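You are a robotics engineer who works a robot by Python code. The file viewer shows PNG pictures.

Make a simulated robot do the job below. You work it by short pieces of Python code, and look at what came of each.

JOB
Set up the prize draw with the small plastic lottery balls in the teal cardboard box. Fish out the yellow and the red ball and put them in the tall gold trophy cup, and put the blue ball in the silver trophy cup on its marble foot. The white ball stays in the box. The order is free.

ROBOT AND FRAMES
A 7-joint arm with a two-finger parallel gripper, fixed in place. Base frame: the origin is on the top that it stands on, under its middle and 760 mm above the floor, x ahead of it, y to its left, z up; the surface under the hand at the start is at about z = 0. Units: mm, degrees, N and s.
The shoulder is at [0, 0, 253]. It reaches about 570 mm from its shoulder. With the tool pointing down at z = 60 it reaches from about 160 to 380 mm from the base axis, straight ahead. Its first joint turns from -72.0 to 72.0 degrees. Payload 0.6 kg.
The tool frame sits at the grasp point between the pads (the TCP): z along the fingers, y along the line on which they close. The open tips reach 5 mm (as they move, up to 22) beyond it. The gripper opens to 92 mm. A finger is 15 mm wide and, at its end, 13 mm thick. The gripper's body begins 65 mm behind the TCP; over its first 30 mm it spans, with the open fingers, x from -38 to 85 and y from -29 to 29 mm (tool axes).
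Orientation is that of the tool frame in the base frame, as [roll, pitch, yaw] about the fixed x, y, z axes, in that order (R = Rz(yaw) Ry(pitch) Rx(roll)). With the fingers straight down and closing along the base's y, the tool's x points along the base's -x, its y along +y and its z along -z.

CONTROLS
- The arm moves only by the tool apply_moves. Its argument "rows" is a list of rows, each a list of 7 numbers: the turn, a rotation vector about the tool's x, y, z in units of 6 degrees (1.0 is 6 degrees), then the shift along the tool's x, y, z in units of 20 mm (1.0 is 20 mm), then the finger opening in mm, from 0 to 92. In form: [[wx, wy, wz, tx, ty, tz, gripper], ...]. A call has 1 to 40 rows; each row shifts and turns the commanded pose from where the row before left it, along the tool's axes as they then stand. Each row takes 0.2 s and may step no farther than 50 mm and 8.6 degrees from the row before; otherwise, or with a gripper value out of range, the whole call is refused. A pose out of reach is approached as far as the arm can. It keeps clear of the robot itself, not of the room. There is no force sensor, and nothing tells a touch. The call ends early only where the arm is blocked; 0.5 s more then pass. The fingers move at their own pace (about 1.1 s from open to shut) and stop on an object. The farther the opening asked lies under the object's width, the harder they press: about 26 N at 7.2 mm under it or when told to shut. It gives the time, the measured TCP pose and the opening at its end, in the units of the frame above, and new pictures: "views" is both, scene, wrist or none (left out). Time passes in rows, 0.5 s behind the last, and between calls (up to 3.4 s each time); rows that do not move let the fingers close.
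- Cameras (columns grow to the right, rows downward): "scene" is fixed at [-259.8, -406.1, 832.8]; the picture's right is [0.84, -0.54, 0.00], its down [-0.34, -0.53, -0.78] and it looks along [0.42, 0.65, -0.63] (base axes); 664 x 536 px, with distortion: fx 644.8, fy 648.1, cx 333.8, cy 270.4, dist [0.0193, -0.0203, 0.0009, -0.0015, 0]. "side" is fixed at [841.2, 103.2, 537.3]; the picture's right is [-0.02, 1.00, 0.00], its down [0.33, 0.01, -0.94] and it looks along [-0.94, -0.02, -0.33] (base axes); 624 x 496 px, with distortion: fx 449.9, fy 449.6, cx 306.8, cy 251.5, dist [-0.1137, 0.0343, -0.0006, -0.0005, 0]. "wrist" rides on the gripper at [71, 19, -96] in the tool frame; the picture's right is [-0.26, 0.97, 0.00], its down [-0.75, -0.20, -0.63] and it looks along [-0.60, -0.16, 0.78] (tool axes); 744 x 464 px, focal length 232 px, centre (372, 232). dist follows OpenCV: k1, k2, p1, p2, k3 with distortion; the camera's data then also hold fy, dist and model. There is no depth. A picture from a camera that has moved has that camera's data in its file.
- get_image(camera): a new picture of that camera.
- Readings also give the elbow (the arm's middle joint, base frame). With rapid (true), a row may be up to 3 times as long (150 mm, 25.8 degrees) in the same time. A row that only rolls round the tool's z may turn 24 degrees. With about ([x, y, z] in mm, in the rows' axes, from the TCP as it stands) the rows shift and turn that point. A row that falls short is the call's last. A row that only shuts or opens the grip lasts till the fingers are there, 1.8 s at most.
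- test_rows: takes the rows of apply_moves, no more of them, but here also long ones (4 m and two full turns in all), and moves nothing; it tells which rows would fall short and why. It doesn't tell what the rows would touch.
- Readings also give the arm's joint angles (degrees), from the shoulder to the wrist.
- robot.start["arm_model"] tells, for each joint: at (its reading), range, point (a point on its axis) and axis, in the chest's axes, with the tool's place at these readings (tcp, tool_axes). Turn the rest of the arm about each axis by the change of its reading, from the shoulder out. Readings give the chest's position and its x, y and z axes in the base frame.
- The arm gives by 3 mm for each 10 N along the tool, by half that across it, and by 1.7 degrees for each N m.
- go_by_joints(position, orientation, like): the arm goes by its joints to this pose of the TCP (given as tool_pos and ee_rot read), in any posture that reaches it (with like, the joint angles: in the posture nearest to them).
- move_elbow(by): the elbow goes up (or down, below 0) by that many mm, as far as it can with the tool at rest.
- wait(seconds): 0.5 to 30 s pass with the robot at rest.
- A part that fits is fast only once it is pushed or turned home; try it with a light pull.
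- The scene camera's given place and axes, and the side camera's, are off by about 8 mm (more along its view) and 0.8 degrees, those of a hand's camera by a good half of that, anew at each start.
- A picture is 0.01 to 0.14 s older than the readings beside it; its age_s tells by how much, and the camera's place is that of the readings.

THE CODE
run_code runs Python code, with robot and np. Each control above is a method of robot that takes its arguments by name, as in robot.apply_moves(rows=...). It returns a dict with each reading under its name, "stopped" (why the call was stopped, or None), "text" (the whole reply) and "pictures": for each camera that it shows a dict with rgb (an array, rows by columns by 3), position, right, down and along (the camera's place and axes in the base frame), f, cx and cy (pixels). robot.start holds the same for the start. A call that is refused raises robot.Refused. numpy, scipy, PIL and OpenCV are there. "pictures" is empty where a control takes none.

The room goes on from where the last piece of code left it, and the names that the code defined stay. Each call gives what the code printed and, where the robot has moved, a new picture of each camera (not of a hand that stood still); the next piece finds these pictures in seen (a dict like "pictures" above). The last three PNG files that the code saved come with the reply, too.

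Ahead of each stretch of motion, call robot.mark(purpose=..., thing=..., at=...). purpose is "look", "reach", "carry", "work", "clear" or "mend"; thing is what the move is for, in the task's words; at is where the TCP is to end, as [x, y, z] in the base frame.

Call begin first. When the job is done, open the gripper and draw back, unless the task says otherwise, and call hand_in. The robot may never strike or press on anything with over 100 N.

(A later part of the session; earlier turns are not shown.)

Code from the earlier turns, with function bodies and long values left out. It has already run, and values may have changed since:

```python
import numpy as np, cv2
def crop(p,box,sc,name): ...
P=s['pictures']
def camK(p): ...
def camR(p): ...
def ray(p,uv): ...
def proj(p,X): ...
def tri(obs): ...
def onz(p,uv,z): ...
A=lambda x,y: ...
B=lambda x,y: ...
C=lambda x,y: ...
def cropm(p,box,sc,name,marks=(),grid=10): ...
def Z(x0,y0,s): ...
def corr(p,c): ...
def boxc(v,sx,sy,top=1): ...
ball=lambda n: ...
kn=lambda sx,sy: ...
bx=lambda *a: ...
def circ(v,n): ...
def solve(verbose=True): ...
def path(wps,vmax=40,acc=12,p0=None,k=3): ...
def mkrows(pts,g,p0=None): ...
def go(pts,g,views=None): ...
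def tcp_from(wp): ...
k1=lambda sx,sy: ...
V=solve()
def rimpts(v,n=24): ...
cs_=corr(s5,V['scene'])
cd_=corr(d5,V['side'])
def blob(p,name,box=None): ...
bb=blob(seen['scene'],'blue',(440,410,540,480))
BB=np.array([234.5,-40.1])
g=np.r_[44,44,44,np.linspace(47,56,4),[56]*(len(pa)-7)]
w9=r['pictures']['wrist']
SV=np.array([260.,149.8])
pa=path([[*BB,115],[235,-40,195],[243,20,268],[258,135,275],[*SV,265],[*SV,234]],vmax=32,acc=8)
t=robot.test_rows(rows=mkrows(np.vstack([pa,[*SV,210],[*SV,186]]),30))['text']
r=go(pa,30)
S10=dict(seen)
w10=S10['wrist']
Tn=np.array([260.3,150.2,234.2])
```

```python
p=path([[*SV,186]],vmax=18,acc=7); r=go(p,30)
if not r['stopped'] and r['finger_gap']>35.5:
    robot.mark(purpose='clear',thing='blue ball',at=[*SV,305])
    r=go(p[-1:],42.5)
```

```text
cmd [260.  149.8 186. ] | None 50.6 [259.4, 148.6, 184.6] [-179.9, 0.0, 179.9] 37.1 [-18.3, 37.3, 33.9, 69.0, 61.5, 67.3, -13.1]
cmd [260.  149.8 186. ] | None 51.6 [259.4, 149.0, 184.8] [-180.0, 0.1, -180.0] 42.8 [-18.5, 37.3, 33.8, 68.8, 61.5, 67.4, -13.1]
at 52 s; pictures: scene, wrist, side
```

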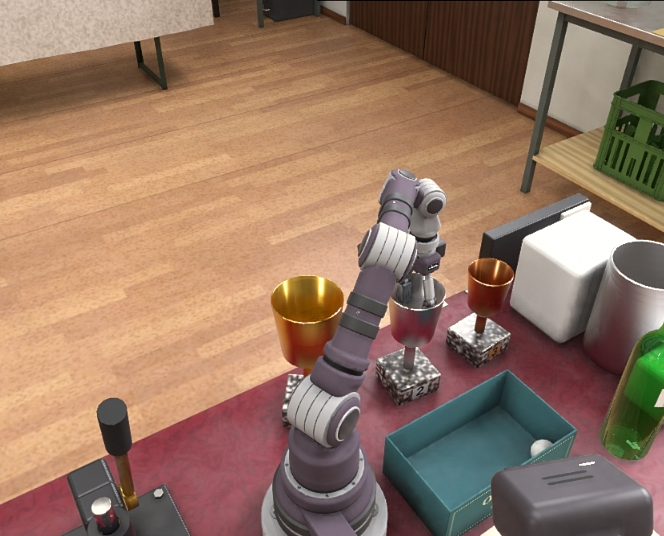

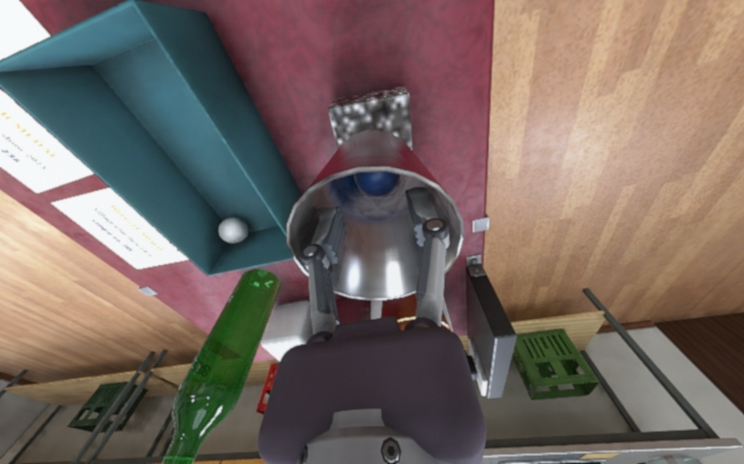

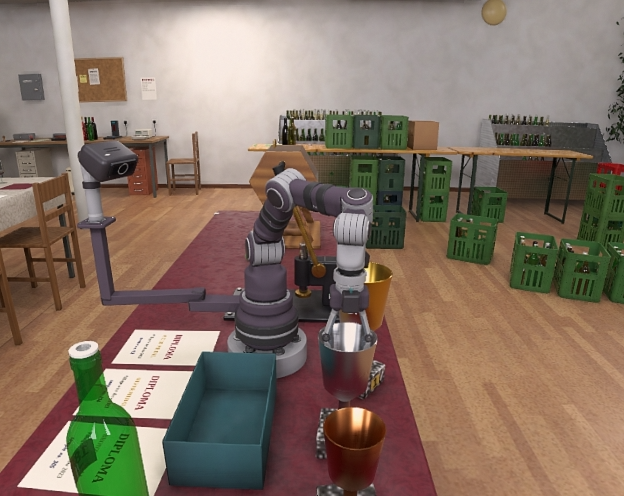

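```python
p=path([[*SV,240],[*SV,275],[245,130,305]],vmax=20,acc=6); 
g=np.where(p[:,2]>262,92,42.5); print(np.c_[p,g])
t=robot.test_rows(rows=mkrows(p,g))['text']; print(t)
assert 'every row is in reach' in t
r=go(p,g)
```

```text
[[260.   149.8  189.79  42.5 ]
 [259.99 149.79 199.01  42.5 ]
 [259.91 149.68 213.65  42.5 ]
 [259.53 149.19 231.7   42.5 ]
 [258.55 147.89 249.7   42.5 ]
 [256.49 145.17 267.43  92.  ]
 [252.85 140.36 284.44  92.  ]
 [248.89 135.13 296.28  92.  ]
 [246.03 131.36 302.89  92.  ]
 [245.   130.   305.    92.  ]]
every row is in reach
cmd [245. 130. 305.] | None 54.0 [244.7, 129.0, 304.9] [179.9, 0.0, -179.9] 91.4 [-43.6, 29.8, -22.6, 44.2, 32.7, 110.8, -7.3]
at 54 s; pictures: scene, wrist, side
```

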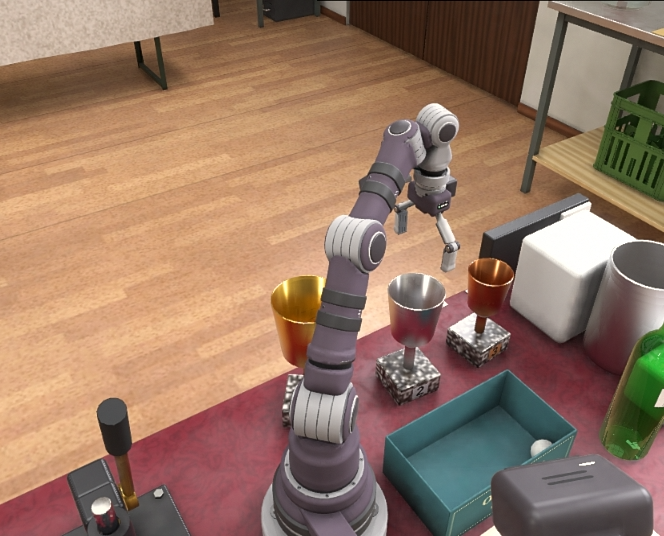

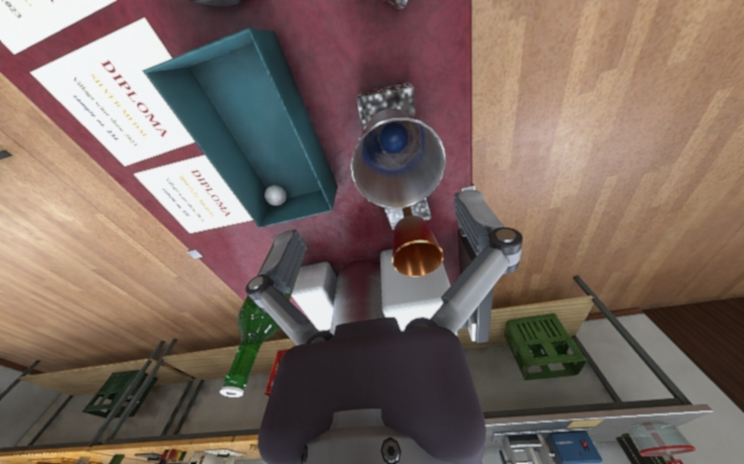

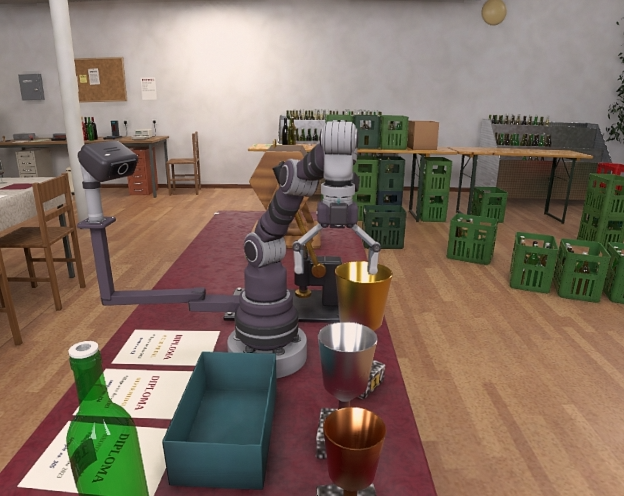

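```python
for k,n,box in(('scene','a.png',(250,190,664,536)),('side','b.png',(40,240,440,496))):
    a=P[k]['rgb'].astype(int); b=seen[k]['rgb'].astype(int)
    d=np.clip(np.abs(a-b)*4,0,255).astype(np.uint8)
    cropm({'rgb':d},box,3,n,grid=0)
cropm(seen['scene'],(375,362,585,536),6,'c.png',proj(cs_,[boxc(V['box'],a,b) for a in(-1,1) for b in(-1,1)]+[ball('white')(V)])-.5)
```

```text
at 54 s; pictures: a.png, b.png, c.png
```

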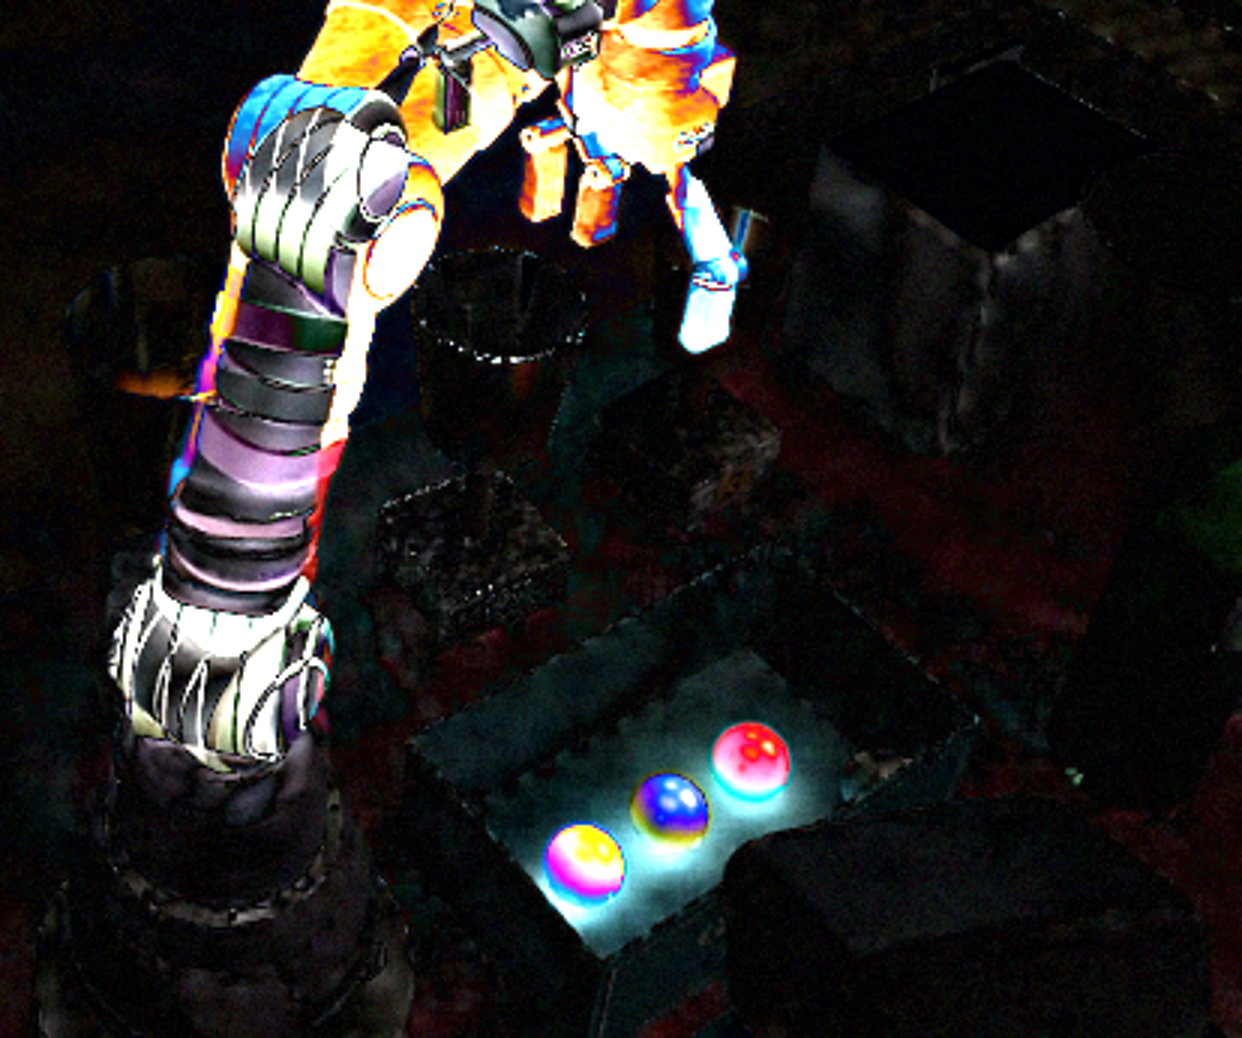

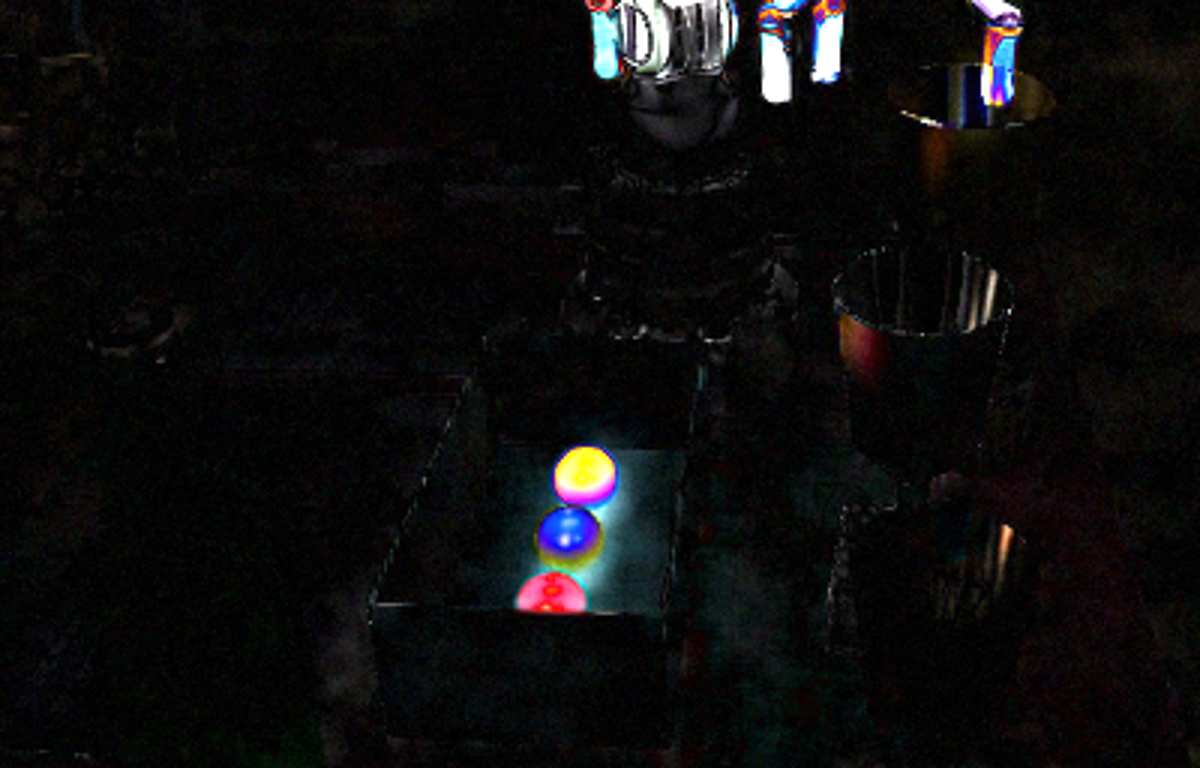

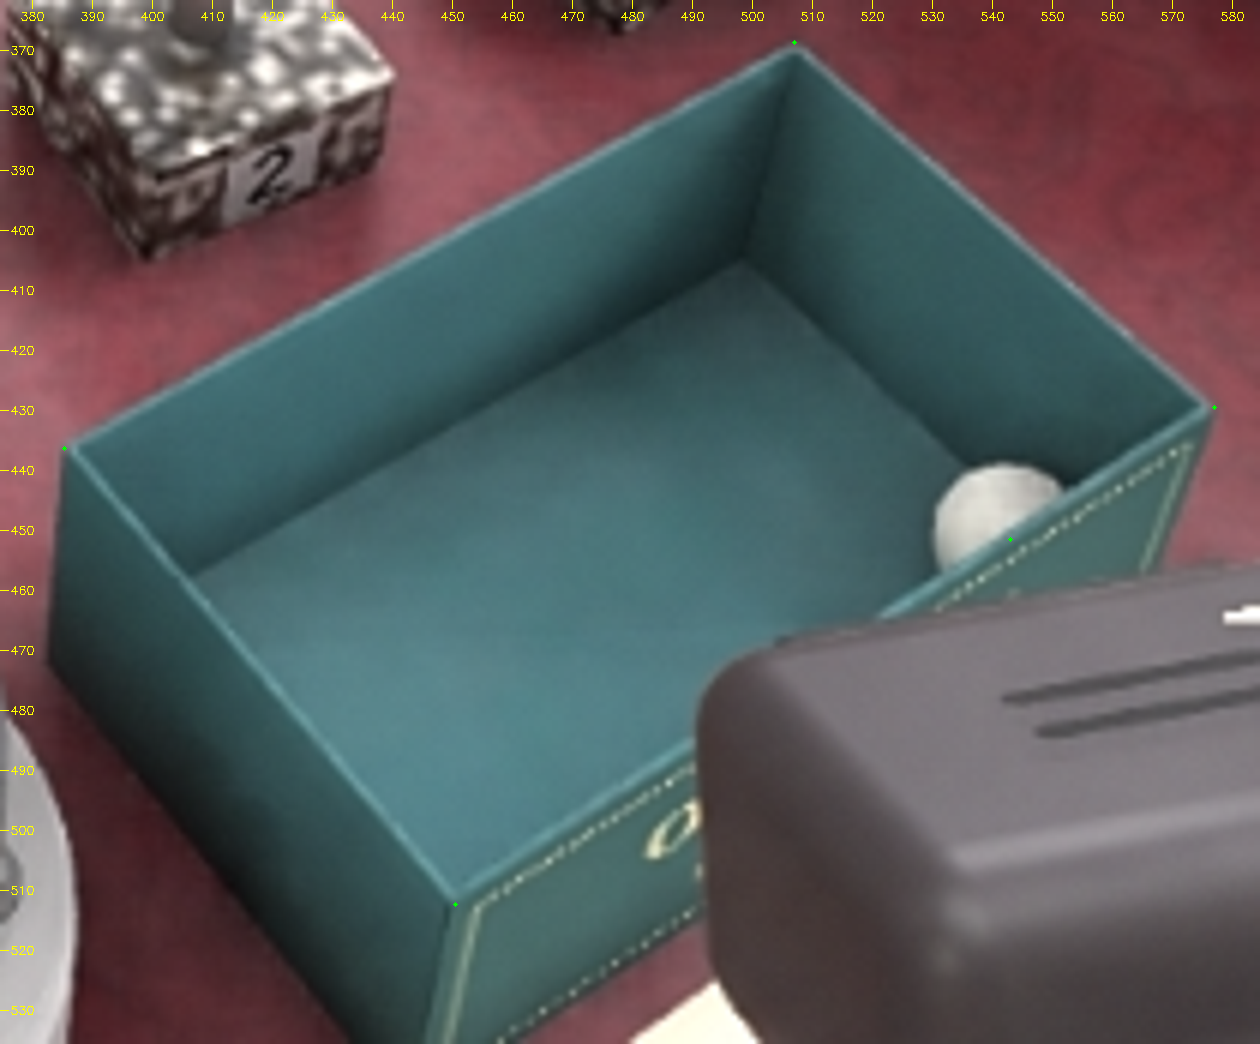

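Request:
hand_in()

```text
Handed in.
```

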